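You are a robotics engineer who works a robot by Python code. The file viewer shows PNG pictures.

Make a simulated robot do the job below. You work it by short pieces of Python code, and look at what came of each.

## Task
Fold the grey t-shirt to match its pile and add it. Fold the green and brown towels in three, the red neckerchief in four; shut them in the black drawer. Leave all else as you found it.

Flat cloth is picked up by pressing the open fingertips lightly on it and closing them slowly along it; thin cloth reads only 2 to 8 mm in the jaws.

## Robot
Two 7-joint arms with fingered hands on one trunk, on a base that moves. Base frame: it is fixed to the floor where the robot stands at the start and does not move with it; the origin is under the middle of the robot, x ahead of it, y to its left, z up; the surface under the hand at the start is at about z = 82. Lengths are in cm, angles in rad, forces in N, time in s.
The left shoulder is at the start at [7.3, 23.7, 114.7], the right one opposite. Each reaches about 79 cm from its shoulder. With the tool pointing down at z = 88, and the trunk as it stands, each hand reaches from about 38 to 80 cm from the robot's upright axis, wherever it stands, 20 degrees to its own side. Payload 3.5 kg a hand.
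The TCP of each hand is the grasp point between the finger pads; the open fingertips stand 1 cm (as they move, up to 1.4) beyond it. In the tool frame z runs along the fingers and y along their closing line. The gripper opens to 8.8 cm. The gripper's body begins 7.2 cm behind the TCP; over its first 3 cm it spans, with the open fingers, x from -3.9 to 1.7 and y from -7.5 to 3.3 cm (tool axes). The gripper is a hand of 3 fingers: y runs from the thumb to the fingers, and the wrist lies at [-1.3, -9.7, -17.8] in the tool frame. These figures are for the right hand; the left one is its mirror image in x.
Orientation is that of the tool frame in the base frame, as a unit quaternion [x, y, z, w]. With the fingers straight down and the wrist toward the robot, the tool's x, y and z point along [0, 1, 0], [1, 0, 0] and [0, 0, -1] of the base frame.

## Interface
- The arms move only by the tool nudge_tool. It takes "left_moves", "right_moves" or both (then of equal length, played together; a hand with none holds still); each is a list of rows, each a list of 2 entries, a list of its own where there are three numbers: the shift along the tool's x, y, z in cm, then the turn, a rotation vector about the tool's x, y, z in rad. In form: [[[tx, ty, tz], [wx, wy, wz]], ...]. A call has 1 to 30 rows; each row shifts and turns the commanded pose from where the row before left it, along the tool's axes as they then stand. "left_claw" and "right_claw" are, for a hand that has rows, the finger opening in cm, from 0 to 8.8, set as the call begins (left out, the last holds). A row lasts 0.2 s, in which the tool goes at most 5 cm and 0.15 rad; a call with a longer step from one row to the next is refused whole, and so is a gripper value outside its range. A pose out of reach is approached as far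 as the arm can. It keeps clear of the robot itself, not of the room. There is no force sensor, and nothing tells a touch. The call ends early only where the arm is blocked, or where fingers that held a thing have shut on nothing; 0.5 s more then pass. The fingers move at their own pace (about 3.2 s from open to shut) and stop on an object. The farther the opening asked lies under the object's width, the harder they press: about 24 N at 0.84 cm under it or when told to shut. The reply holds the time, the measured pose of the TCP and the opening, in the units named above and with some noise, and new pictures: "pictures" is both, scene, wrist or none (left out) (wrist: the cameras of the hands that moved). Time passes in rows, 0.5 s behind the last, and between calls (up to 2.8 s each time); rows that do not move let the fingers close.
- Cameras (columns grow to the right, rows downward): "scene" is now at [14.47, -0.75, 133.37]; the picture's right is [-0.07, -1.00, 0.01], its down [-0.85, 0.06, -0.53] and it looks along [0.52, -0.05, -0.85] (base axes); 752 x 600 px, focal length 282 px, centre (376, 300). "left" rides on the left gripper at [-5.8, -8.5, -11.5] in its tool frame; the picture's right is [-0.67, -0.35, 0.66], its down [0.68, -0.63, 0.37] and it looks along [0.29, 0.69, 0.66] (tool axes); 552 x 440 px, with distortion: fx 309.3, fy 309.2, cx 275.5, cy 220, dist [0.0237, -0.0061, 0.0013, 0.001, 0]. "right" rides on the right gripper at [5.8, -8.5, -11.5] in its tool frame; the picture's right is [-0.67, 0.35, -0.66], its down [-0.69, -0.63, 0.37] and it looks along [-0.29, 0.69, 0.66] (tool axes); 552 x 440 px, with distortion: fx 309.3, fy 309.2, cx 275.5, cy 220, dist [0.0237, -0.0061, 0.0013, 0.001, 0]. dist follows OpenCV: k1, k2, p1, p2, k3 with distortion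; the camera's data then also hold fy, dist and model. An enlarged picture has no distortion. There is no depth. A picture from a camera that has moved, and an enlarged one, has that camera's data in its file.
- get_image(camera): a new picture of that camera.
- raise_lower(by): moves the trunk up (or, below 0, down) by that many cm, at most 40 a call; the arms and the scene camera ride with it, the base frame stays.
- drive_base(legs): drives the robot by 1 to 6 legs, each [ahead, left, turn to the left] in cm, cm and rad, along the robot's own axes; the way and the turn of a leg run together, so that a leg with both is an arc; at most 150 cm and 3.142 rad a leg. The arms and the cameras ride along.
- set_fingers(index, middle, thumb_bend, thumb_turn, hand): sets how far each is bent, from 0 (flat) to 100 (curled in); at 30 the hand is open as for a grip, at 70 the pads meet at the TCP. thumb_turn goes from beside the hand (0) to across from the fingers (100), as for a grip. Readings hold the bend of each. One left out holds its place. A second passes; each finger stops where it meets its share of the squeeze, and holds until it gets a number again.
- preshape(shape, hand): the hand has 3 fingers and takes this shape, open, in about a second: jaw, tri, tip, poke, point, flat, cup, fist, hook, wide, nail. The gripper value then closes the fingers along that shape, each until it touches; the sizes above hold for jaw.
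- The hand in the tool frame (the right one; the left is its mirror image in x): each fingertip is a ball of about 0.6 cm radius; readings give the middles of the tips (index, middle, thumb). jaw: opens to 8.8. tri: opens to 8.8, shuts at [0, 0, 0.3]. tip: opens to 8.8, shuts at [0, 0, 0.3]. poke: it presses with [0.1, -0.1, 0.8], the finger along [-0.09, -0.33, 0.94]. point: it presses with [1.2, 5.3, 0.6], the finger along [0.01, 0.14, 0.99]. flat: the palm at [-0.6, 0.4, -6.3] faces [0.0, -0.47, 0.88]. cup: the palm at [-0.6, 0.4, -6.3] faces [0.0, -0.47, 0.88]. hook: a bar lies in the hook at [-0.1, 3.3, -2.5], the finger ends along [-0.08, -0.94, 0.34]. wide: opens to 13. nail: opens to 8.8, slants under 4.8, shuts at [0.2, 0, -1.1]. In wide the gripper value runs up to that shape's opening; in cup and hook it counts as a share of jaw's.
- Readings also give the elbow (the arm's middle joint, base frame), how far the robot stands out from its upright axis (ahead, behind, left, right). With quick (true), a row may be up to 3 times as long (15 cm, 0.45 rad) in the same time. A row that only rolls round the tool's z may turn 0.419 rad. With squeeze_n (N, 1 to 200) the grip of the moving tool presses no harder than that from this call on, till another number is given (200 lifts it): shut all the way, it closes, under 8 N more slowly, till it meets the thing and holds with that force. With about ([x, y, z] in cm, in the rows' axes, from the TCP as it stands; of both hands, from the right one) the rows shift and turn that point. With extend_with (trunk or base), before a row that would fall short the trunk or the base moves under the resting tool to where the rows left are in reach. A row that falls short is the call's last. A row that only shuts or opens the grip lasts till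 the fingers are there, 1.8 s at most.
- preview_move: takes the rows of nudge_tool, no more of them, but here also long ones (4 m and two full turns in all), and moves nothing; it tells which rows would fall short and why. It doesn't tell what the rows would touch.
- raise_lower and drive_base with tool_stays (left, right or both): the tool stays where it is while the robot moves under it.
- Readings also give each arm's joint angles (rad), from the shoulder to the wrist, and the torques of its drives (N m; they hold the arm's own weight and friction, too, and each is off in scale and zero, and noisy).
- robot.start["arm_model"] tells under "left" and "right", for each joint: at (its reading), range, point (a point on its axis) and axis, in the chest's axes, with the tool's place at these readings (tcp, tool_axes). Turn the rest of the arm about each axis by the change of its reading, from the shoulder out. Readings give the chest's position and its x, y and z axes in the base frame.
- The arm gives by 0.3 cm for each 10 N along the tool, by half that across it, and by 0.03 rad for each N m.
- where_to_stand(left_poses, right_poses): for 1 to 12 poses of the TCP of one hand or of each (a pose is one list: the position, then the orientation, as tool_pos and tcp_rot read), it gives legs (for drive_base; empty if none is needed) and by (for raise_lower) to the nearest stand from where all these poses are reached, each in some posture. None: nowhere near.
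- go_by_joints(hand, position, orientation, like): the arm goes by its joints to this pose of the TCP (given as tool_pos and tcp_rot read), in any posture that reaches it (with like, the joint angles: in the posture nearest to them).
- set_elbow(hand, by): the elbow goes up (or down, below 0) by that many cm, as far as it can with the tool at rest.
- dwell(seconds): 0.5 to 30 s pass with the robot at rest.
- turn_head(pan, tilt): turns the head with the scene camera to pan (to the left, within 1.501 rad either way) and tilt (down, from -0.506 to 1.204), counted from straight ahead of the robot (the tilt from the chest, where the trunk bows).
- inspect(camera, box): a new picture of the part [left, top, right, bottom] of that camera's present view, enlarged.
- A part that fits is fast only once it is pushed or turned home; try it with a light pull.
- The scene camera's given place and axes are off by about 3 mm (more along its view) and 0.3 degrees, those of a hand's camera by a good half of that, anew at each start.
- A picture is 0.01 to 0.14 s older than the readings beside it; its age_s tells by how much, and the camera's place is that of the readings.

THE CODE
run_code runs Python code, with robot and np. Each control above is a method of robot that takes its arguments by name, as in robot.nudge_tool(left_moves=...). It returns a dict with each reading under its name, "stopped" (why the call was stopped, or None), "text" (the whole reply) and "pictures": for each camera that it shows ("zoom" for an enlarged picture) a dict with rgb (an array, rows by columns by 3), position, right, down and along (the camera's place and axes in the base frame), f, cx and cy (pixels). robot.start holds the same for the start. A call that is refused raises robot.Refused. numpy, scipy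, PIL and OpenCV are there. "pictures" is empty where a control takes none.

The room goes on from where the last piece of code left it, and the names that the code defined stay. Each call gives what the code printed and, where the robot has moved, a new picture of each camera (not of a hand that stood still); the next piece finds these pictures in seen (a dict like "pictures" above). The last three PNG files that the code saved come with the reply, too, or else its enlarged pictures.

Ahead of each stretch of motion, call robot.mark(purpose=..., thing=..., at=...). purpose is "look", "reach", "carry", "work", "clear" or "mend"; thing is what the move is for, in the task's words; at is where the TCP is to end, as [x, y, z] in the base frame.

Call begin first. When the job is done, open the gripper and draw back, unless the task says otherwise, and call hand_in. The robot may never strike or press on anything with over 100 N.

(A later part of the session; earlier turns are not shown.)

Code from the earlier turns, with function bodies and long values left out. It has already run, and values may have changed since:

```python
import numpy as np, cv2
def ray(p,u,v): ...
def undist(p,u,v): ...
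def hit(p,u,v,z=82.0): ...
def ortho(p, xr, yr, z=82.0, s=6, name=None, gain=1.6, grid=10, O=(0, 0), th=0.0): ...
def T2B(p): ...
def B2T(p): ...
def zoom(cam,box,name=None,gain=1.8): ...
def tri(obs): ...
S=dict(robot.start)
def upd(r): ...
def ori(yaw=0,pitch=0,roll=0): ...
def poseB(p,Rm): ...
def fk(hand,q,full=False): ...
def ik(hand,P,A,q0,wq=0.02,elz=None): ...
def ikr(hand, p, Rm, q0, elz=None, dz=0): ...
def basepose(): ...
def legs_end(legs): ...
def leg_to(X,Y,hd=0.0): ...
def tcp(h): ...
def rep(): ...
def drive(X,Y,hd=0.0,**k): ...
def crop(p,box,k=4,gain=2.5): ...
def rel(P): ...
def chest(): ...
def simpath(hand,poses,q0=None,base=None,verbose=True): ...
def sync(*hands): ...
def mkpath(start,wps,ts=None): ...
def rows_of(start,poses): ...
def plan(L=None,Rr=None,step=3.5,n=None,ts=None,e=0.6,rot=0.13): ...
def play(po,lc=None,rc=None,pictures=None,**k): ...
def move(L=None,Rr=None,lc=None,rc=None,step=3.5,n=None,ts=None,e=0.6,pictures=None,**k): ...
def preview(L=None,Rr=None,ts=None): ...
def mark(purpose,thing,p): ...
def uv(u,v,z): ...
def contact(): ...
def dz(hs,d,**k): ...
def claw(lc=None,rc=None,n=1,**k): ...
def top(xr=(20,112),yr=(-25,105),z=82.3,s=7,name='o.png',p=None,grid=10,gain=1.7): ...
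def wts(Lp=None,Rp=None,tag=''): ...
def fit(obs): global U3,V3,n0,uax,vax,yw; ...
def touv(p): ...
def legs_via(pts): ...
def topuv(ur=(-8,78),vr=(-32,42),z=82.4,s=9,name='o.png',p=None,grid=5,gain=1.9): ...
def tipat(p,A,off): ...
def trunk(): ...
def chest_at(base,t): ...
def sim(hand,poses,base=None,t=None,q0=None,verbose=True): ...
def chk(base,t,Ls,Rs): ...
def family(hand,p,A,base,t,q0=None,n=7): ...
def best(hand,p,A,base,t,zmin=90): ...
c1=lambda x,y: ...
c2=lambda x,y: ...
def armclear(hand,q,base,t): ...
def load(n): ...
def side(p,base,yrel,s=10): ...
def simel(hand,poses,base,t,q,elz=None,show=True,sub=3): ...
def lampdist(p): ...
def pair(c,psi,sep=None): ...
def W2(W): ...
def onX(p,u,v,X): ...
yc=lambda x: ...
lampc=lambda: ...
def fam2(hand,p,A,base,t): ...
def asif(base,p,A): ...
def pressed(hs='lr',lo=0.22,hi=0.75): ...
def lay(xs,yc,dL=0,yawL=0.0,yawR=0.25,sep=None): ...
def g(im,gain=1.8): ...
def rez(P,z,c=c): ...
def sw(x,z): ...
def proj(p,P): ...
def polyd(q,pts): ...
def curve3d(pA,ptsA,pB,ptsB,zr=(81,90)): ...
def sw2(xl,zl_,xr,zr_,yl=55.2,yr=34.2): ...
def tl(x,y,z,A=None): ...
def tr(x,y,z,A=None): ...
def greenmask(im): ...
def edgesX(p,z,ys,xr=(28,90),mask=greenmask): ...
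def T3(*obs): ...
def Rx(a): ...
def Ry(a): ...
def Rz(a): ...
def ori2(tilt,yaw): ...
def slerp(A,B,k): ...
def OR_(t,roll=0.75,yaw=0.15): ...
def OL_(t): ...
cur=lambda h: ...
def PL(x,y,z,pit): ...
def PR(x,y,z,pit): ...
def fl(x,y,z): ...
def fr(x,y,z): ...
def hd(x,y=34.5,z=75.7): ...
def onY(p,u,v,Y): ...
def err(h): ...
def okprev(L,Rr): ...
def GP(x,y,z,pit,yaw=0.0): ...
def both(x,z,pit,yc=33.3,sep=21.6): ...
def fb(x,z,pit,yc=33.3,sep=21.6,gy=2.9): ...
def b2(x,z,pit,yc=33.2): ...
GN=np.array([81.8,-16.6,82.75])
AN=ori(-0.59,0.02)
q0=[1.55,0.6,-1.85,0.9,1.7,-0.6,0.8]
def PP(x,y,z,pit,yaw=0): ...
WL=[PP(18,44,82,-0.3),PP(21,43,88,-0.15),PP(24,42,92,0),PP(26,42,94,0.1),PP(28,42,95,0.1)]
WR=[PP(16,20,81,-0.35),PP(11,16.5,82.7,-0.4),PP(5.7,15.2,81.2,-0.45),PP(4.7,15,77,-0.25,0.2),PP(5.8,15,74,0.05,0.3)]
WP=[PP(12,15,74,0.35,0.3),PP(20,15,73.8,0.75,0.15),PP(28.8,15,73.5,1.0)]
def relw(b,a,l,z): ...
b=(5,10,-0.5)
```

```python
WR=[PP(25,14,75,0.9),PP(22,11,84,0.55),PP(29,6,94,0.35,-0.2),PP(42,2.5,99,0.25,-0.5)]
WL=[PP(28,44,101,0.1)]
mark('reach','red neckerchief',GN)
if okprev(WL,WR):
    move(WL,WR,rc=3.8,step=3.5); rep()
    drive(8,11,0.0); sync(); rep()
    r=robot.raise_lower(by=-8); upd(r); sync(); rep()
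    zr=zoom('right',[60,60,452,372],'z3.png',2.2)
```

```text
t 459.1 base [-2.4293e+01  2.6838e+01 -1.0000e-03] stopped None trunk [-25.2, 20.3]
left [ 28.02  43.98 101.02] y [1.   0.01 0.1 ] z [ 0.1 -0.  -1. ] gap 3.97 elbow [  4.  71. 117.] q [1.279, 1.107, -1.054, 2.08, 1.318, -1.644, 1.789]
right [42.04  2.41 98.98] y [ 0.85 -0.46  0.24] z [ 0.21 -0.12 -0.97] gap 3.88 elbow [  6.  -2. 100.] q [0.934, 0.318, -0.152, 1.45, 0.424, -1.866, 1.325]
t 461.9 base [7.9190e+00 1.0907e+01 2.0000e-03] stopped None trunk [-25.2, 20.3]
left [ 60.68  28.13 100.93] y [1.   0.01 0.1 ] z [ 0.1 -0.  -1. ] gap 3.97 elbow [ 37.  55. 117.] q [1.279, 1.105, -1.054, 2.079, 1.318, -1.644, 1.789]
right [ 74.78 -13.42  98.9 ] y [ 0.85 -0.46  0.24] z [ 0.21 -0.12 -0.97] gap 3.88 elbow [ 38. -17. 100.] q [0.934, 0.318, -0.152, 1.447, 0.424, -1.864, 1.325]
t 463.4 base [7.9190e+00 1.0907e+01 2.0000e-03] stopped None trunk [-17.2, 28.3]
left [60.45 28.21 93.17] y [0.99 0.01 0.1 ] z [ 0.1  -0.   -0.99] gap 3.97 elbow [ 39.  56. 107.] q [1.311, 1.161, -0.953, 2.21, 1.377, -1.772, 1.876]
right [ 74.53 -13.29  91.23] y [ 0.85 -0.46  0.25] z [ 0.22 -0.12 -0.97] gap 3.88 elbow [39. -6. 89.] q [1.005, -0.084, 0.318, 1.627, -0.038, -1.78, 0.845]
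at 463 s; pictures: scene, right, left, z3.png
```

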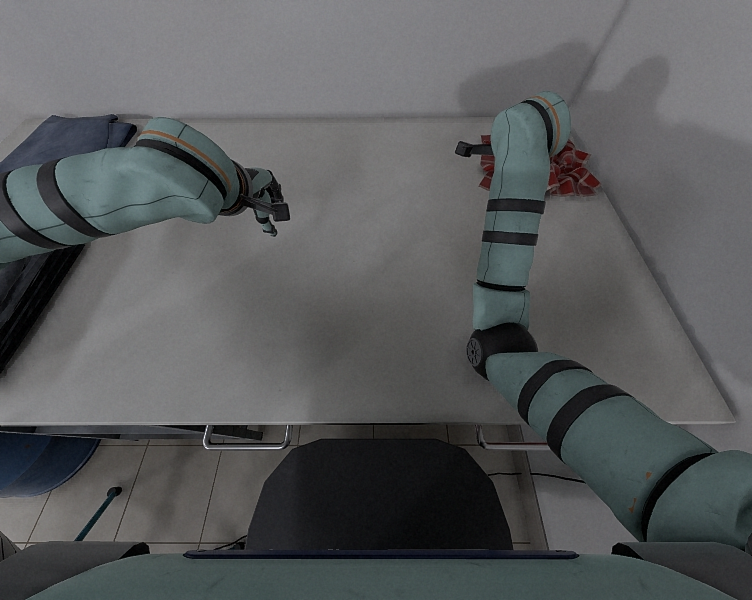

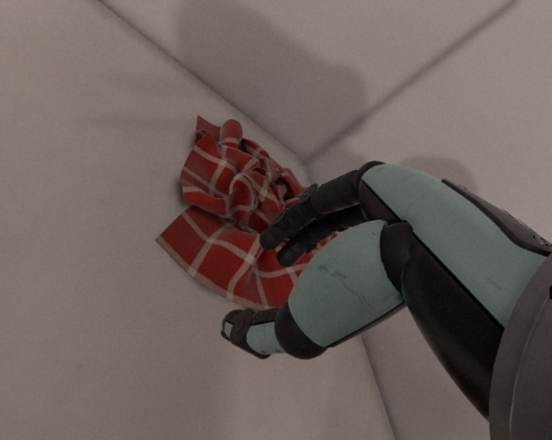

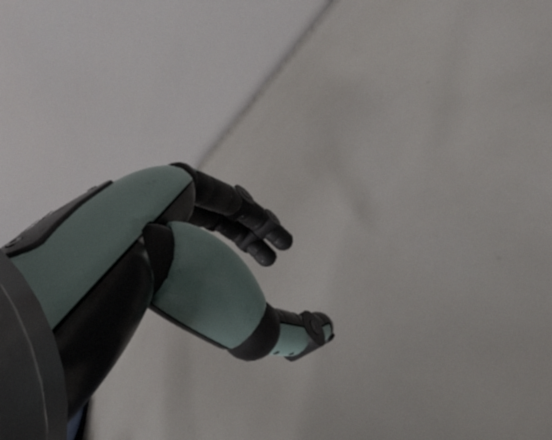

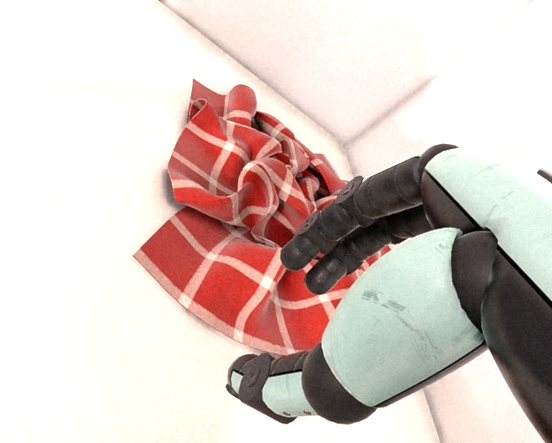

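```python
r=robot.set_elbow(hand='right',by=12); upd(r); rep()
for z in (82.2,82.6): print(z,[B2T(hit(zr,u,v,z)).round(1).tolist() for u,v in [(134,256),(186,207),(186,307),(240,340)]])
```

```text
t 465.1 base [7.9060e+00 1.0912e+01 2.0000e-03] stopped None trunk [-17.2, 28.3]
left [60.55 28.13 93.03] y [1.   0.01 0.1 ] z [ 0.1 -0.  -1. ] gap 3.97 elbow [ 39.  56. 107.] q [1.309, 1.159, -0.953, 2.208, 1.377, -1.77, 1.874]
right [ 74.71 -13.47  90.95] y [ 0.85 -0.46  0.25] z [ 0.22 -0.12 -0.97] gap 3.88 elbow [ 42. -28. 101.] q [1.203, 0.853, -0.778, 1.635, 1.005, -1.916, 1.911]
82.2 [[81.8, -12.5, 82.2], [87.0, -15.8, 82.2], [79.7, -15.7, 82.2], [78.5, -19.5, 82.2]]
82.6 [[81.5, -12.3, 82.6], [86.5, -15.5, 82.6], [79.4, -15.4, 82.6], [78.3, -19.1, 82.6]]
at 465 s; pictures: scene
```

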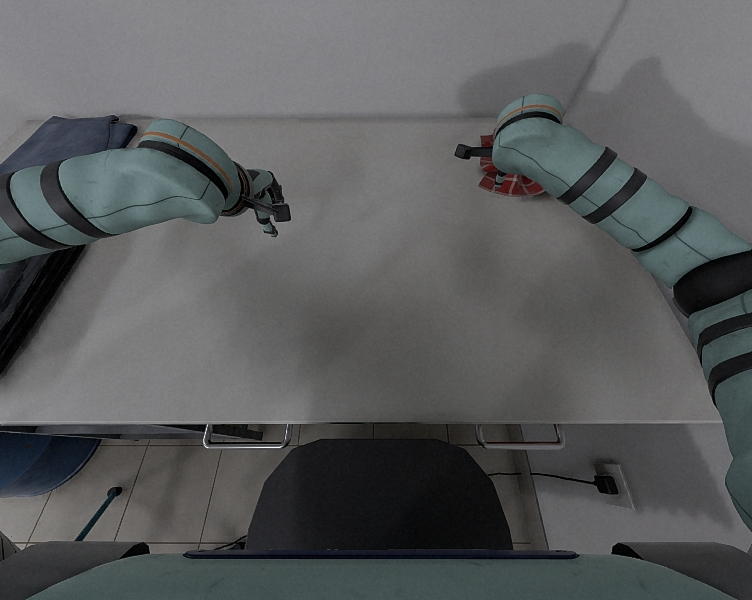

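```python
GN=np.array([82.9,-16.0,82.65]); AN=ori(-0.57,0.03)
P=[(GN+[-2,1.2,4.5],ori(-0.56,0.1)),(GN+[-0.2,0.1,1.8],AN),(GN,AN)]
if okprev(None,P):
    move(None,P,step=1.8); contact(); pressed('r'); rep()
    claw(None,0); print(S['right_fingertips'])
    zr=zoom('right',[100,130,400,410],'z3.png',2.2)
```

```text
left dz [-0.06  0.01 -0.13] z 93.04 gap 3.97 tips [[-0.56, 2.65, 0.33], [0.91, 2.58, 0.26], [0.03, -2.57, 0.17]] tq [12.65, 3.62, 6.23, -0.87, -0.36, -0.03, -0.03]
right dz [0.11 0.05 0.35] z 83.0 gap 3.88 tips [[0.43, 2.62, 0.32], [-0.9, 2.5, 0.28], [-0.12, -2.47, 0.17]] tq [11.54, 1.73, 2.37, -0.15, 0.6, -0.06, -0.09]
t 467.6 base [7.9060e+00 1.0912e+01 2.0000e-03] stopped None trunk [-17.2, 28.3]
left [60.39 28.22 93.04] y [1.   0.01 0.1 ] z [ 0.1 -0.  -1. ] gap 3.97 elbow [ 39.  56. 107.] q [1.307, 1.157, -0.955, 2.204, 1.374, -1.768, 1.871]
right [ 83.01 -15.95  83.  ] y [ 0.84 -0.54  0.02] z [ 0.02 -0.01 -1.  ] gap 3.88 elbow [ 46. -20. 102.] q [1.375, 0.579, -0.812, 0.761, 0.963, -1.422, 1.45]
[[0.46, -0.49, 0.07], [-0.99, -0.42, 0.19], [-0.01, -1.33, 0.06]]
at 470 s; pictures: scene, right, z3.png
```

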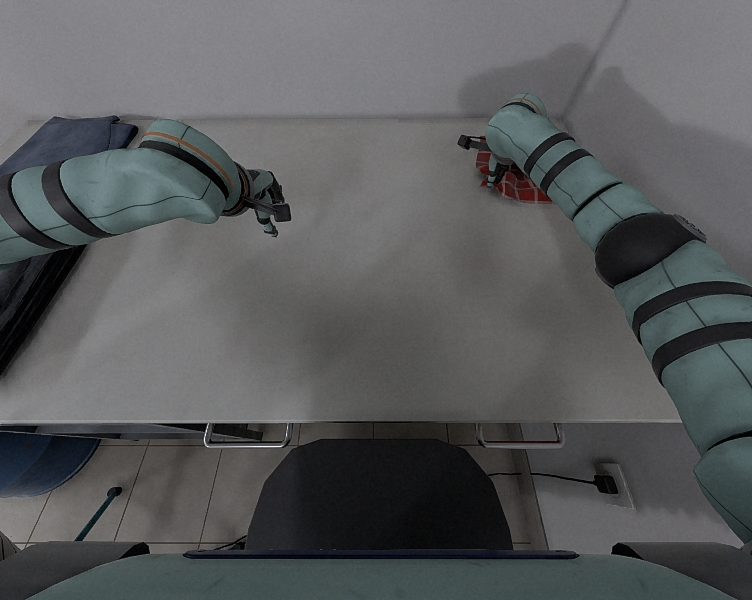

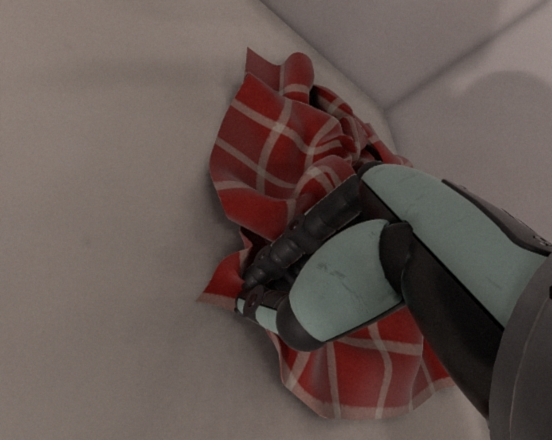

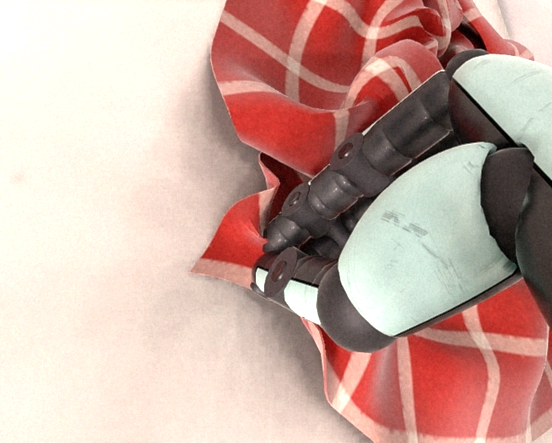

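```python
mark('carry','red neckerchief',[66,28,84])
P=[(np.array([82,-14,84.3]),ori(-0.55,0.08)),(np.array([77,-2,84.8]),ori(-0.35,0.12))]
if okprev(None,P):
    move(None,P,step=2.2); rep(); print(S['right_fingertips'])
    zs=zoom('scene',[400,90,640,270],'z1.png',2.0)
```

```text
t 473.1 base [7.9060e+00 1.0912e+01 2.0000e-03] stopped None trunk [-17.2, 28.3]
left [60.54 28.17 93.01] y [1.   0.01 0.1 ] z [ 0.1 -0.  -1. ] gap 3.97 elbow [ 39.  56. 107.] q [1.311, 1.159, -0.953, 2.208, 1.377, -1.772, 1.874]
right [77.05 -2.03 84.59] y [ 0.93 -0.34  0.12] z [ 0.11 -0.04 -0.99] gap 0.0 elbow [ 45. -20.  99.] q [1.283, 0.555, -0.862, 1.319, 0.934, -1.724, 1.756]
[[0.54, -0.33, 0.15], [-0.93, -0.31, 0.18], [0.01, -1.13, 0.04]]
at 473 s; pictures: scene, right, z1.png
```

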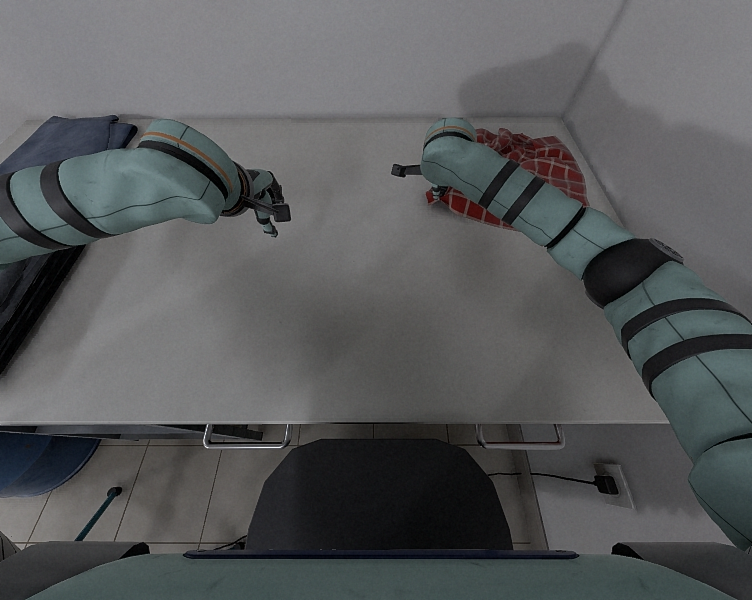

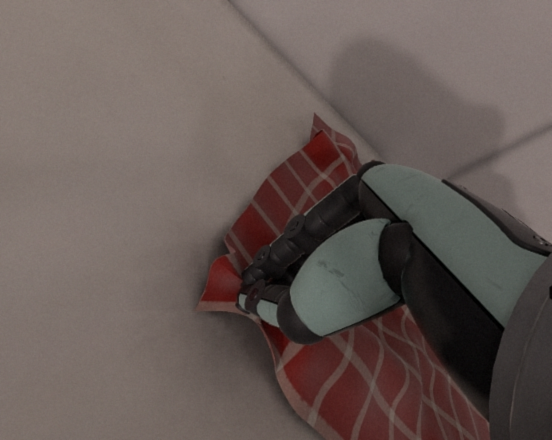

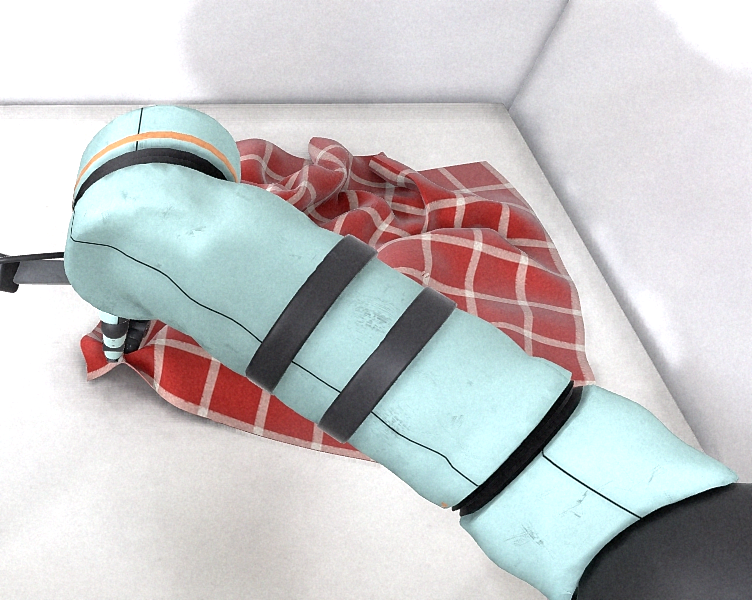

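```python
P=[(np.array([72,6,84.8]),ori(-0.2,0.12)),(np.array([67,14,84.8]),ori(-0.05,0.12))]
PLf=[(np.array([58,42,95]),ori(0,0.1))]
if okprev(PLf,P):
    move(PLf,P,step=2.4); rep()
    drive(4.5,23,0.0); sync(); rep(); print(S['right_fingertips'])
    p=top((35,112),(-45,45),82.4,8,'o.png',None,10)
```

```text
t 476.4 base [7.9060e+00 1.0912e+01 2.0000e-03] stopped None trunk [-17.2, 28.3]
left [58.1  42.04 94.84] y [1.   0.01 0.1 ] z [ 0.1  0.  -1. ] gap 3.97 elbow [ 26.  63. 114.] q [1.035, 1.679, -0.759, 2.257, 1.407, -1.255, 1.436]
right [67.02 13.86 84.65] y [ 0.99 -0.05  0.12] z [ 0.12  0.   -0.99] gap 0.0 elbow [ 45. -14.  96.] q [1.283, 0.344, -0.956, 1.559, 0.962, -1.92, 1.881]
t 477.8 base [ 4.877e+00  2.321e+01 -8.000e-03] stopped None trunk [-17.2, 28.3]
left [54.92 53.79 94.92] y [1.  0.  0.1] z [ 0.1   0.01 -1.  ] gap 3.97 elbow [ 23.  76. 114.] q [1.04, 1.672, -0.759, 2.258, 1.408, -1.264, 1.44]
right [63.82 25.63 84.54] y [ 0.99 -0.05  0.12] z [ 0.12 -0.   -0.99] gap 0.0 elbow [41. -1. 96.] q [1.283, 0.344, -0.958, 1.555, 0.963, -1.922, 1.878]
[[0.54, -0.33, 0.15], [-1.05, -0.2, 0.21], [0.01, -1.13, 0.04]]
at 478 s; pictures: scene, right, left, o.png
```

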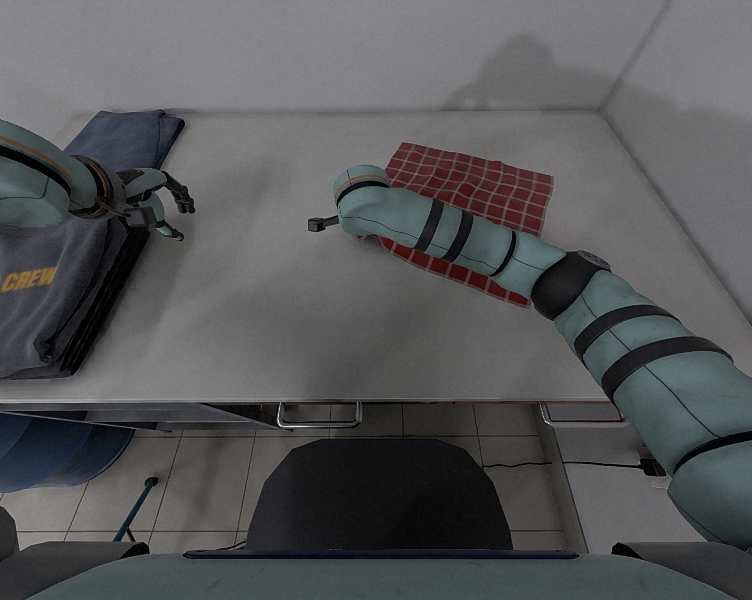

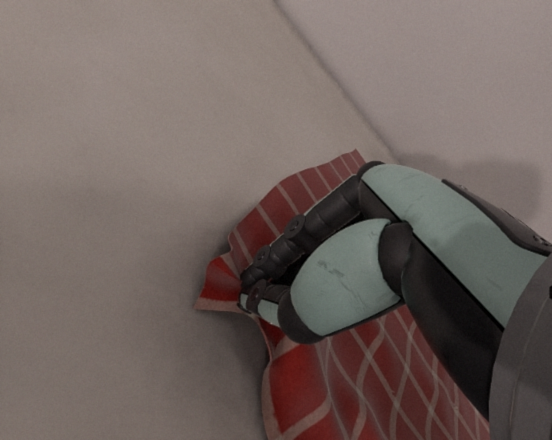

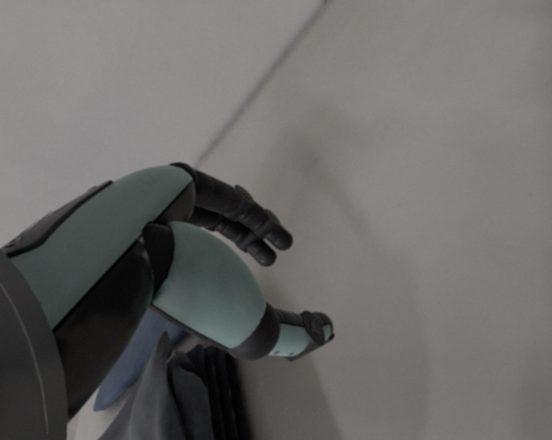

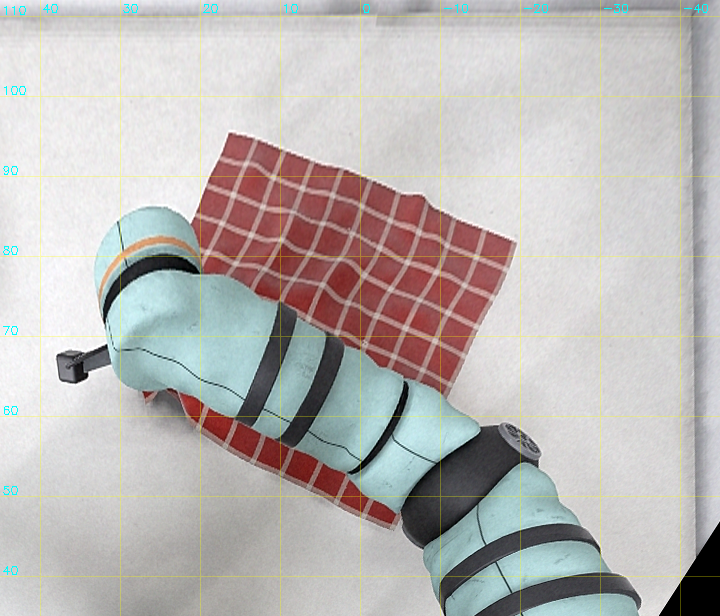

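```python
mark('clear','red neckerchief',[63,24,92])
move(None,[(np.array([63.3,26.0,83.6]),ori(-0.3,0.08))],step=0.8)
move(None,[(np.array([63.3,26.0,83.8]),ori(-0.35,0.08)),(np.array([63.0,25.0,86.0]),ori(-0.35,0.08))],rc=3.8,n=8)
r=robot.raise_lower(by=8); upd(r); sync(); rep()
mark('reach','red neckerchief',[50,-2,88])
PR_=[(np.array([55,8,93]),ori(-0.37,0.08)),(np.array([49,-2,88]),ori(-0.37,0.03))]; PL_=[(np.array([58,42,96]),ori(-0.25,0.05)),(np.array([61,29,88]),ori(-0.37,0.03))]
if okprev(PL_,PR_):
    move(PL_,PR_,lc=3.7,rc=3.7,step=3.2); rep()
    p=top((35,105),(-30,45),82.3,10,'o.png',None,5)
    zl=zoom('left',[60,60,452,372],'z2.png',2.2); zr=zoom('right',[100,60,492,372],'z3.png',2.2)
```

```text
t 482.2 base [ 4.8720e+00  2.3196e+01 -8.0000e-03] stopped None trunk [-25.2, 20.3]
left [ 54.85  54.19 102.73] y [1.   0.   0.09] z [ 0.09 -0.   -1.  ] gap 3.97 elbow [ 22.  75. 119.] q [0.927, 1.497, -0.721, 2.129, 1.4, -1.339, 1.37]
right [62.93 25.33 93.95] y [ 0.94 -0.35  0.08] z [ 0.08 -0.03 -1.  ] gap 3.69 elbow [31. 11. 99.] q [0.969, -0.236, -0.276, 1.302, 0.22, -2.04, 1.538]
t 486.1 base [ 4.8850e+00  2.3191e+01 -8.0000e-03] stopped None trunk [-25.2, 20.3]
left [61.   28.91 88.03] y [ 0.93 -0.36  0.04] z [ 0.04 -0.01 -1.  ] gap 3.69 elbow [ 36.  58. 106.] q [1.082, 0.639, -1.023, 1.632, 1.026, -1.328, 1.206]
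right [49.09 -2.07 88.22] y [ 0.93 -0.35  0.03] z [ 0.03 -0.02 -1.  ] gap 3.69 elbow [ 18. -10.  90.] q [0.278, 0.351, -0.159, 2.22, 0.744, -2.203, 1.424]
at 486 s; pictures: scene, right, left, o.png, z2.png, z3.png
```

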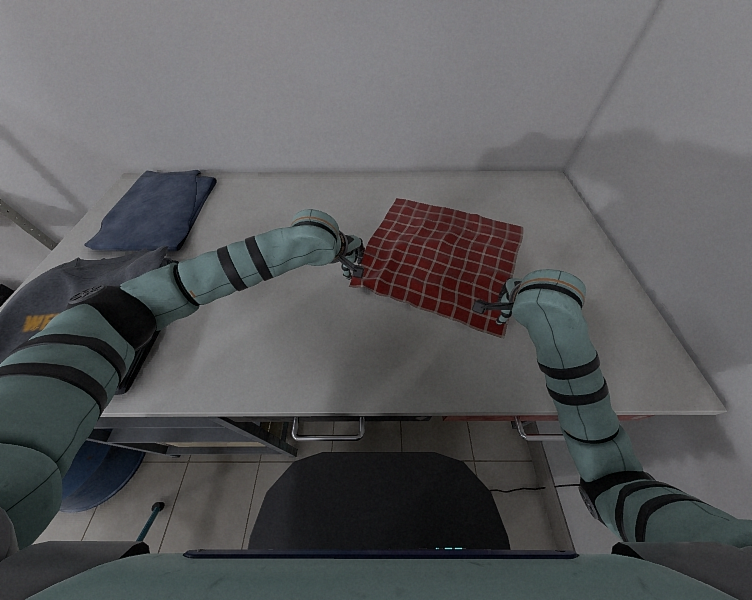

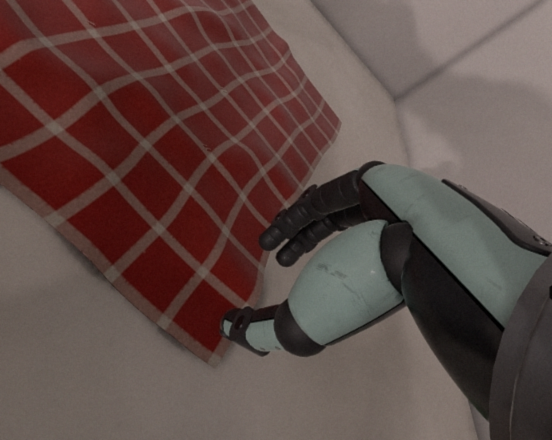

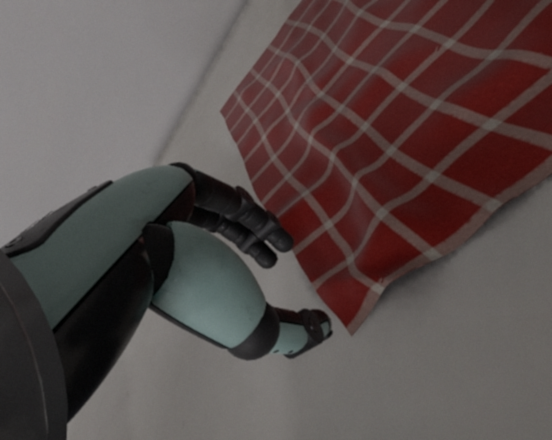

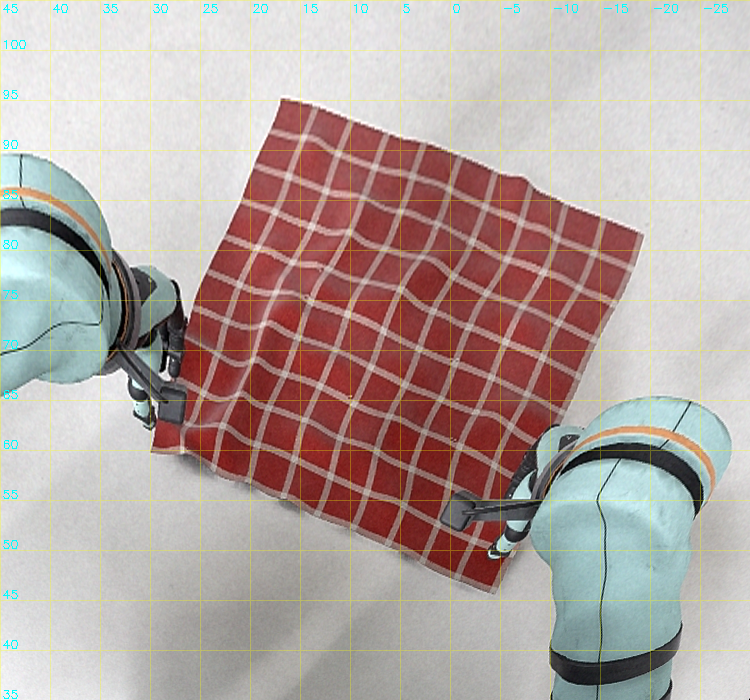

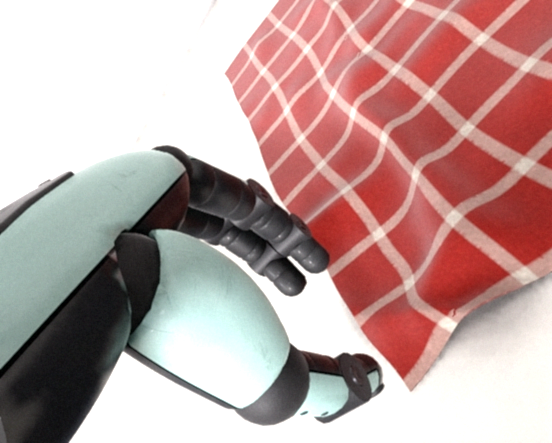

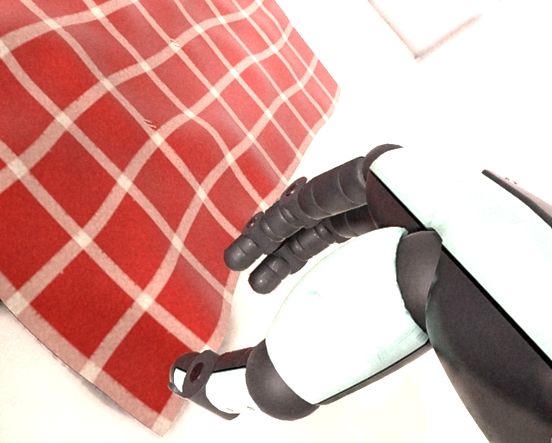

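```python
N1=B2T(hit(zl,411,391,82.3)); N2=B2T(hit(zr,162,436,82.3)); print(N1.round(1),N2.round(1))
N1=(N1+[59.8,30,82.3])/2; N2=(N2+[45.6,-4.5,82.3])/2
ps=-0.385; v=np.array([np.cos(ps),np.sin(ps),0]); u=np.array([-np.sin(ps),np.cos(ps),0])
gl=N1+3.2*v-2.5*u; gr=N2+3.2*v+2.5*u; gl[2]=gr[2]=82.68; A=ori(ps,0.03); print(gl,gr,np.linalg.norm(gl-gr))
move([(gl+[0,0,2.2],A),(gl,A)],[(gr+[0,0,2.2],A),(gr,A)],step=1.5)
contact(); pressed(); rep()
claw(0,0); print(S['left_fingertips'],S['right_fingertips'])
zl=zoom('left',[160,160,452,400],'z2.png',2.2); zr=zoom('right',[100,160,392,400],'z3.png',2.2)
```

```text
[59.8 30.4 82.3] [45.9 -3.9 82.3]
[61.84056323 26.69772774 82.68      ] [49.65466586 -3.09031033 82.68      ] 32.18420896969362
left dz [ 0.01 -0.08  0.33] z 83.01 gap 3.69 tips [[-0.5, 2.47, 0.28], [0.92, 2.49, 0.27], [0.02, -2.34, 0.26]] tq [13.56, 1.47, 4.06, 0.53, 0.14, -0.15, -0.1]
right dz [ 0.01 -0.06  0.4 ] z 83.08 gap 3.72 tips [[0.51, 2.39, 0.32], [-0.91, 2.48, 0.25], [0.17, -2.45, 0.25]] tq [7.17, 2.02, 3.64, 2.14, 0.06, -0.18, -0.1]
t 487.7 base [ 4.8810e+00  2.3201e+01 -8.0000e-03] stopped None trunk [-25.2, 20.3]
left [61.85 26.62 83.01] y [ 0.93 -0.38  0.03] z [ 0.03 -0.   -1.  ] gap 3.69 elbow [ 36.  55. 103.] q [1.054, 0.517, -1.068, 1.447, 0.918, -1.192, 1.129]
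right [49.67 -3.15 83.08] y [ 0.93 -0.37  0.03] z [ 0.02 -0.02 -1.  ] gap 3.72 elbow [ 16. -13.  90.] q [0.22, 0.443, -0.237, 2.096, 0.616, -1.925, 1.4]
[[-0.44, 0.08, 0.31], [1.02, -0.04, 0.26], [0.03, -1.14, 0.26]] [[0.56, -0.28, 0.25], [-0.81, -0.03, 0.22], [-0.22, 0.15, 0.25]]
at 491 s; pictures: scene, right, left, z2.png, z3.png
```

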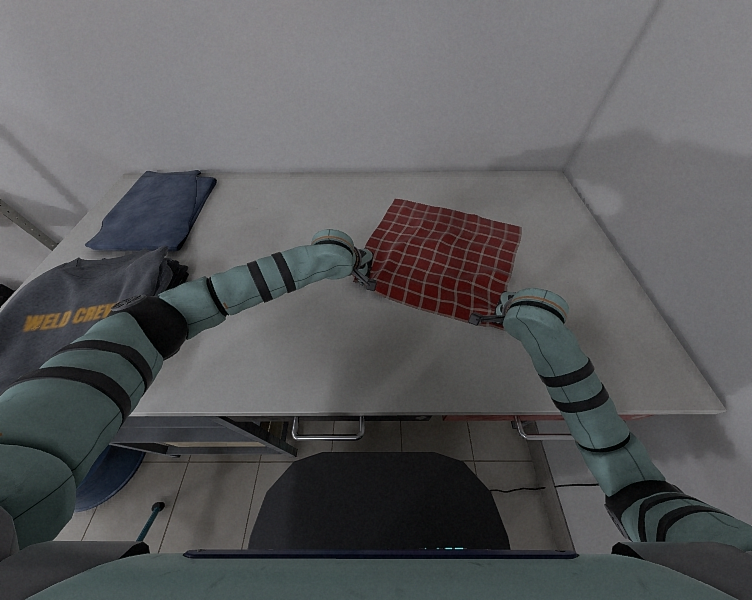

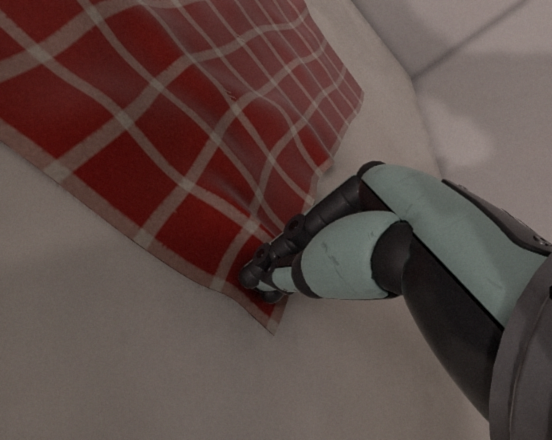

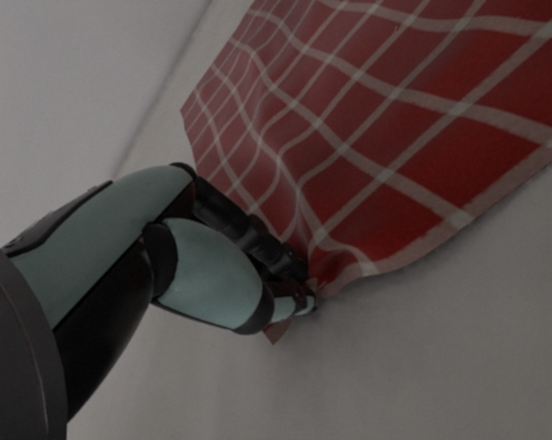

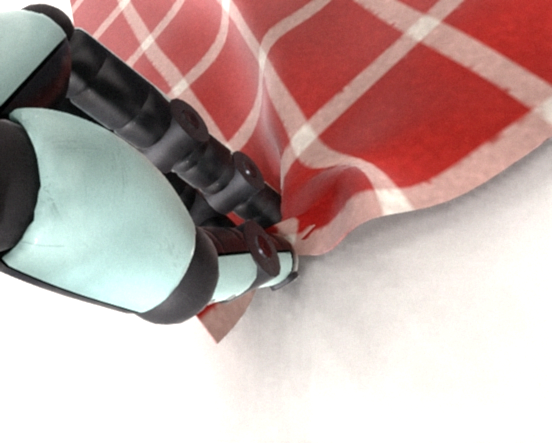

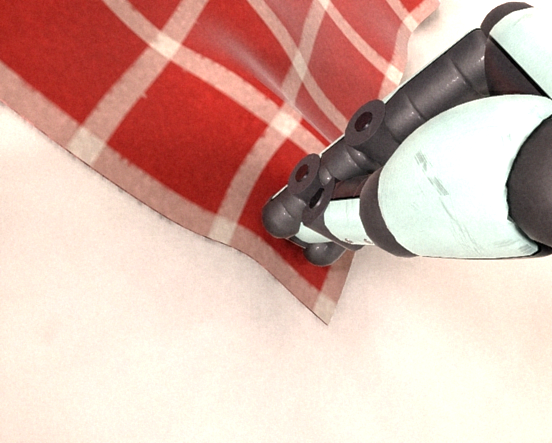

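```python
N2=B2T(hit(zr,328,325,82.3)); e_=B2T(hit(zr,215,240,82.3)); print(N2.round(1),e_.round(1),B2T(hit(zr,80,160,82.3)).round(1))
mark('mend','red neckerchief',N2)
A=ori(ps,0.01)
gr=N2+3.6*v+2.6*u; gr[2]=82.52
move(None,[(cur('right')[0]+[0,0,2.0],A),(gr+[0,0,2.2],A)],n=4)
move(None,[(gr+[0,0,2.0],A)],rc=4.3,n=8)
zr=zoom('right',[100,160,392,400],'z3.png',2.2)
```

```text
[47.5 -4.8 82.3] [48.7 -1.  82.3] [49.5  2.6 82.3]
at 495 s; pictures: scene, right, z3.png
```

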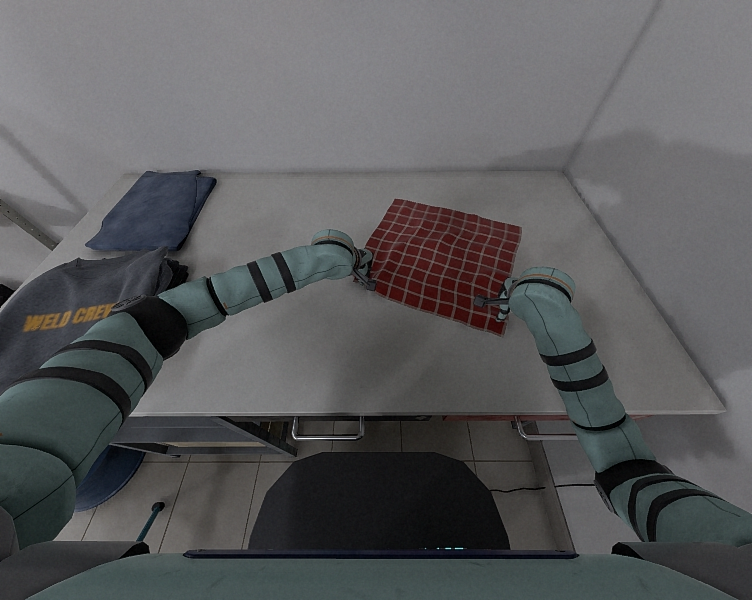

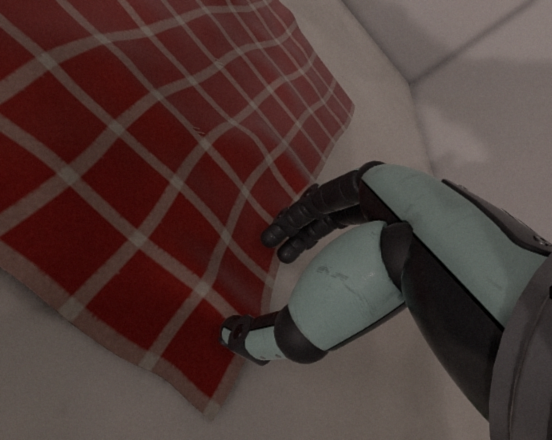

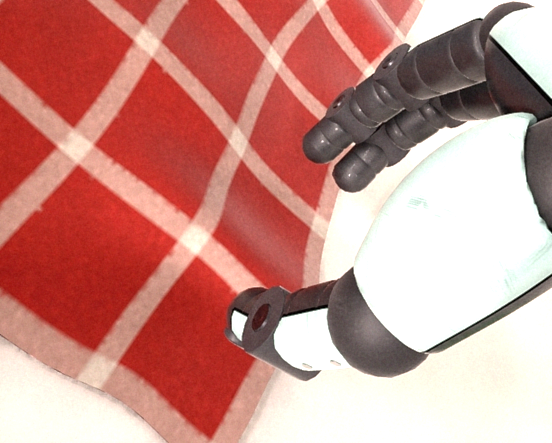

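```python
pr=robot.get_image(camera='right')['pictures']['right']
N2=B2T(hit(pr,211,420,82.3)); print(N2.round(1),[B2T(hit(pr,a,b,82.3)).round(1) for a,b in [(148,365),(243,365),(270,290)]])
gr=N2+3.55*v+2.6*u; gr[2]=82.52; print(gr)
move(None,[(gr+[0,0,1.6],A),(gr,A)],step=1.0)
contact()
claw(None,0); print(S['right_fingertips'])
zr=zoom('right',[100,160,392,400],'z3.png',2.2)
```

```text
[46.1 -3.8 82.3] [array([47.8, -0.4, 82.3]), array([48.4, -5.1, 82.3]), array([52.8, -6.5, 82.3])]
[50.34157351 -2.68190144 82.52      ]
left dz [ 0.06 -0.1   0.38] z 83.06 gap 0.0 tips [[-0.44, 0.08, 0.31], [0.93, -0.18, 0.35], [0.03, -1.14, 0.26]] tq [12.48, 1.31, 3.88, 0.34, 0.24, -0.17, -0.09]
right dz [ 0.03 -0.05  0.45] z 82.97 gap 4.31 tips [[0.5, 2.68, 0.34], [-0.94, 2.68, 0.33], [-0.04, -2.78, 0.2]] tq [6.63, 1.56, 2.01, 1.89, 0.5, 0.04, -0.04]
[[0.34, -0.57, 0.01], [-1.0, 0.05, 0.26], [0.03, -0.97, 0.32]]
at 500 s; pictures: scene, right, z3.png
```

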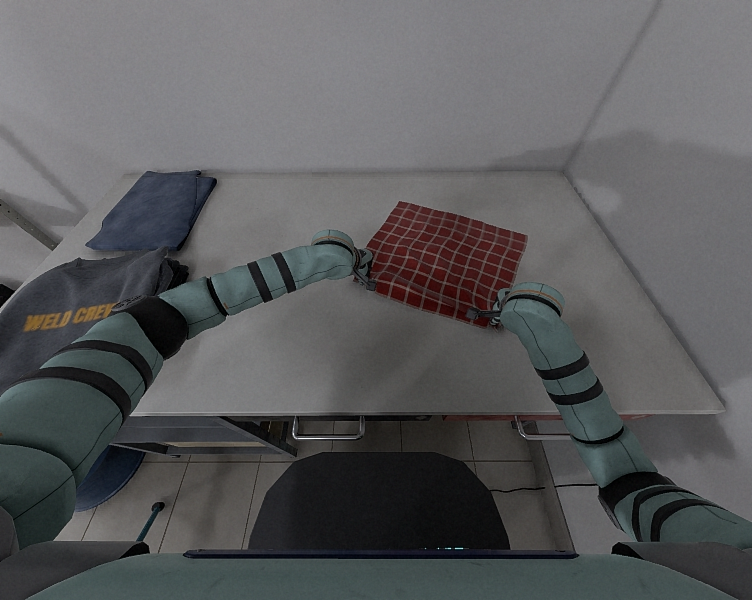

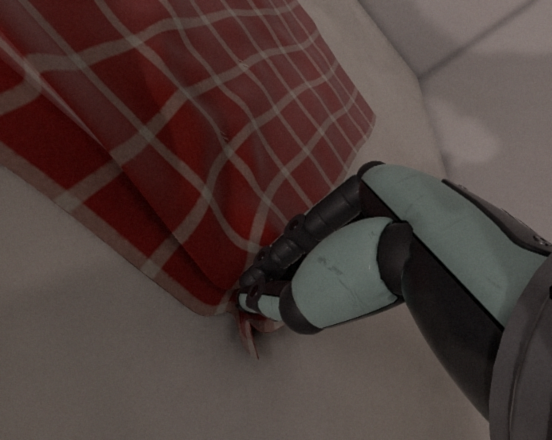

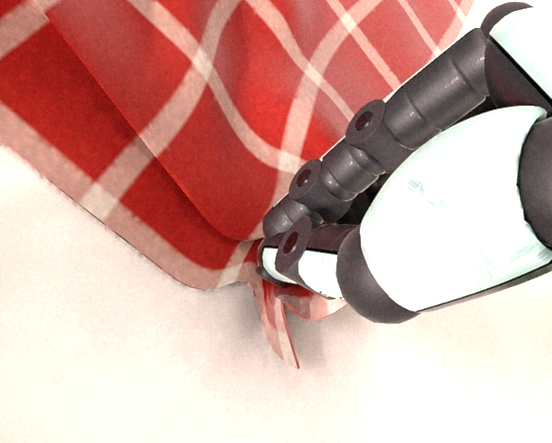

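```python
mark('carry','red neckerchief',[40,36.5,98])
pl0,pr0=cur('left')[0],cur('right')[0]; SEPN=np.linalg.norm((pl0-pr0)[:2]); c0=(pl0+pr0)/2; psi0=np.arctan2(-(pl0-pr0)[0],(pl0-pr0)[1]); print(SEPN,c0,psi0)
def NP(c,psi,z,pit,sep=None,dl=0,dr=0):
    sep=sep or SEPN; u_=np.array([-np.sin(psi),np.cos(psi),0]); v_=np.array([np.cos(psi),np.sin(psi),0]); c=np.array([c[0],c[1],z],float)
    return (c+u_*sep/2+dl*v_,ori(psi,pit)),(c-u_*sep/2+dr*v_,ori(psi,pit))
w=NP(c0[:2]+[-1.2,0.5],psi0,85.8,0.1)
move([w[0]],[w[1]],step=1.2); print(S['left_fingertips'],S['right_fingertips'])
nb=(-2,30.5,-0.3)
W=[w,NP((52.5,22),-0.46,85.8,0.15),NP((49,31),-0.5,88,0.15),NP((43.7,34.5),-0.5,94,0.05),NP((39,37),-0.5,98,-0.1),NP((46,33.3),-0.5,97.5,-0.3),NP((53,29.5),-0.5,92,-0.45),NP((56.5,27.5),-0.5,85.5,-0.55)]
okprev([asif(nb,*w_[0]) for w_ in W],[asif(nb,*w_[1]) for w_ in W])
sim('left',[w_[0] for w_ in W],base=nb); sim('right',[w_[1] for w_ in W],base=nb)
zr=zoom('right',[100,160,392,400],'z3.png',2.2)
```

```text
31.549791999979576 [56.09106837 12.00791315 82.6       ] -0.37306485106985016
[[-0.56, -0.06, 0.28], [0.93, -0.18, 0.35], [0.03, -1.14, 0.26]] [[0.49, -0.66, 0.05], [-1.0, 0.26, 0.27], [-0.38, -0.59, 0.21]]
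l [60.6 27.2 85.8] q [ 0.98  0.71 -0.96  1.5   0.86 -1.24  1.31] err 0.0 0.0 elbow [ 37.  58. 105.] wrist [ 50.  33. 103.]
l [59.5 36.1 85.8] q [ 0.82  1.   -0.92  1.72  0.84 -1.01  1.17] err 0.0 0.0 elbow [ 34.  67. 106.] wrist [ 49.  43. 102.]
l [56.6 44.8 88. ] q [ 0.69  1.32 -0.89  1.91  0.91 -0.82  1.08] err 0.0 0.0 elbow [ 30.  74. 112.] wrist [ 46.  52. 104.]
l [51.3 48.3 94. ] q [ 0.72  1.6  -0.86  2.15  1.19 -0.88  1.09] err 0.0 0.0 elbow [ 27.  77. 119.] wrist [ 43.  55. 111.]
l [46.6 50.8 98. ] q [ 0.78  1.8  -0.83  2.27  1.54 -0.98  0.99] err 0.0 0.0 elbow [ 24.  78. 124.] wrist [ 40.  56. 117.]
l [53.6 47.1 97.5] q [ 1.08  1.41 -0.97  1.85  1.82 -1.44  0.94] err 0.0 0.0 elbow [ 33.  72. 119.] wrist [ 51.  50. 117.]
l [60.6 43.3 92. ] q [ 1.2   1.03 -1.06  1.3   1.86 -1.58  0.77] err 0.0 0.0 elbow [ 38.  63. 114.] wrist [ 60.  45. 112.]
l [64.1 41.3 85.5] q [ 1.25  0.7  -1.08  0.72  1.83 -1.56  0.5 ] err 0.0 0.0 elbow [ 40.  54. 111.] wrist [ 66.  42. 106.]
r [49.1 -2.2 85.8] q [ 0.65  0.36 -0.39  1.61  0.59 -1.6   1.12] err 0.0 0.0 elbow [11. -6. 95.] wrist [ 38.   1. 103.]
r [45.5  7.9 85.8] q [ 0.54  0.13 -0.51  1.77  0.33 -1.83  1.37] err 0.0 0.0 elbow [10.  1. 91.] wrist [ 34.  12. 102.]
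r [41.4 17.2 88. ] q [ 0.46 -0.12 -0.63  1.85  0.17 -2.07  1.51] err 0.0 0.0 elbow [ 9.  9. 90.] wrist [ 30.  22. 104.]
r [36.1 20.7 94. ] q [ 0.37 -0.38 -0.63  2.01  0.17 -2.4   1.45] err 0.0 0.0 elbow [ 7. 17. 92.] wrist [ 26.  25. 111.]
r [31.4 23.2 98. ] q [ 0.36 -0.38 -0.72  2.16  0.56 -2.84  1.83] err 1.6 0.11 elbow [ 7. 17. 92.] wrist [ 22.  25. 114.]
r [38.4 19.5 97.5] q [ 0.65 -0.38 -0.31  1.87  0.83 -2.84  1.79] err 2.0 0.12 elbow [13. 15. 95.] wrist [ 33.  20. 115.]
r [45.4 15.7 92. ] q [ 0.91 -0.25 -0.08  1.4   0.97 -2.7   1.73] err 0.0 0.0 elbow [19. 11. 98.] wrist [ 44.  15. 112.]
r [48.9 13.7 85.5] q [ 1.02 -0.1  -0.16  0.99  0.89 -2.21  1.46] err 0.0 0.0 elbow [ 21.   7. 101.] wrist [ 49.  12. 106.]
at 502 s; pictures: scene, right, left, z3.png
```

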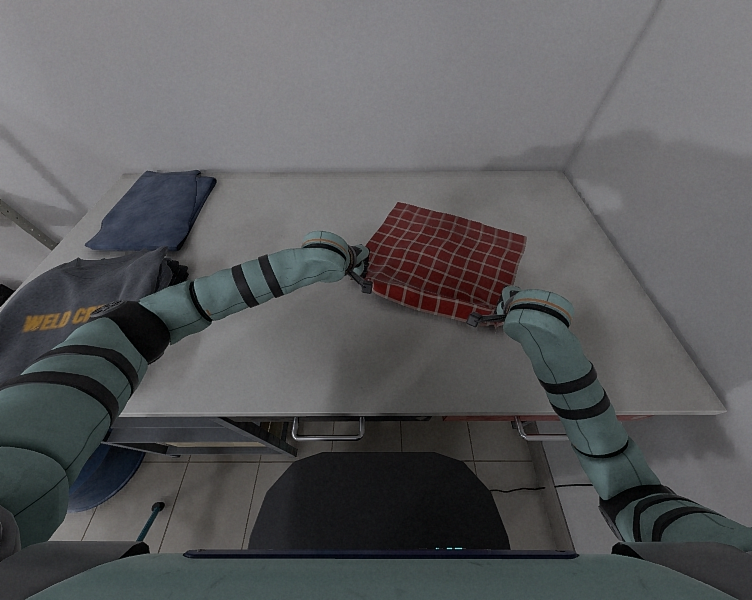

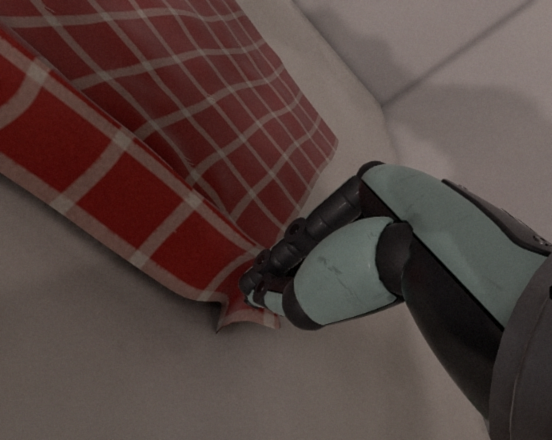

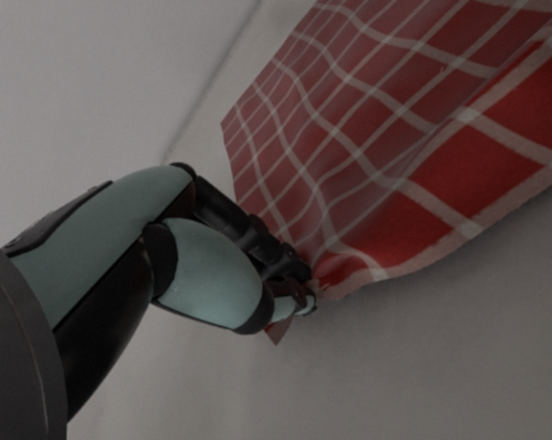

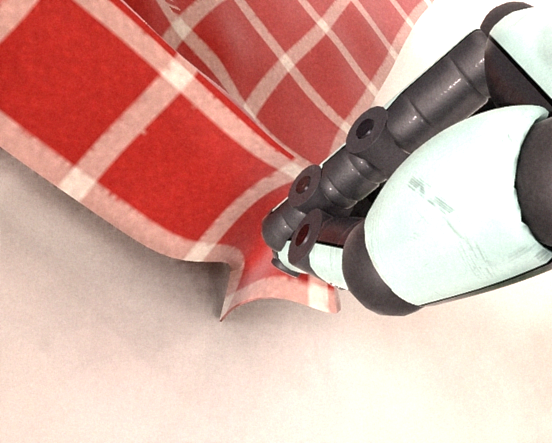

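```python
drive(*nb,tool_stays='both'); sync(); rep(); print(S['left_fingertips'],S['right_fingertips'])
print(okprev([w_[0] for w_ in W[1:]],[w_[1] for w_ in W[1:]]))
sim('right',[w_[1] for w_ in W[1:]]);
```

```text
t 504.5 base [-2.122 30.701 -0.293] stopped None trunk [-25.3, 20.2]
left [60.73 27.48 85.75] y [ 0.93 -0.36  0.1 ] z [ 0.1  -0.03 -0.99] gap 0.0 elbow [ 37.  58. 105.] q [0.99, 0.707, -0.953, 1.515, 0.855, -1.258, 1.316]
right [49.39 -1.91 85.98] y [ 0.93 -0.36  0.1 ] z [ 0.09 -0.04 -0.99] gap 0.0 elbow [11. -7. 95.] q [0.66, 0.386, -0.401, 1.635, 0.613, -1.62, 1.152]
[[-0.56, -0.06, 0.28], [0.93, -0.18, 0.35], [0.06, -1.04, 0.31]] [[0.49, -0.66, 0.05], [-0.87, 0.16, 0.25], [-0.2, -0.59, 0.18]]
True
r [45.5  7.9 85.8] q [ 0.55  0.16 -0.53  1.77  0.36 -1.83  1.4 ] err 0.0 0.0 elbow [10.  0. 92.] wrist [ 34.  12. 102.]
r [41.4 17.2 88. ] q [ 0.48 -0.09 -0.64  1.85  0.21 -2.08  1.54] err 0.0 0.0 elbow [ 9.  8. 90.] wrist [ 30.  22. 104.]
r [36.1 20.7 94. ] q [ 0.38 -0.36 -0.62  2.02  0.19 -2.41  1.47] err 0.0 0.0 elbow [ 7. 17. 92.] wrist [ 26.  25. 111.]
r [31.4 23.2 98. ] q [ 0.36 -0.38 -0.71  2.16  0.56 -2.84  1.82] err 1.5 0.11 elbow [ 7. 17. 92.] wrist [ 22.  25. 114.]
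r [38.4 19.5 97.5] q [ 0.65 -0.38 -0.29  1.87  0.82 -2.84  1.78] err 1.9 0.11 elbow [13. 16. 95.] wrist [ 33.  20. 115.]
r [45.4 15.7 92. ] q [ 0.91 -0.25 -0.07  1.4   0.96 -2.69  1.72] err 0.0 0.0 elbow [19. 11. 99.] wrist [ 44.  15. 112.]
r [48.9 13.7 85.5] q [ 1.02 -0.09 -0.15  0.99  0.89 -2.2   1.46] err 0.0 0.0 elbow [ 21.   7. 101.] wrist [ 49.  12. 106.]
at 505 s; pictures: scene, left
```

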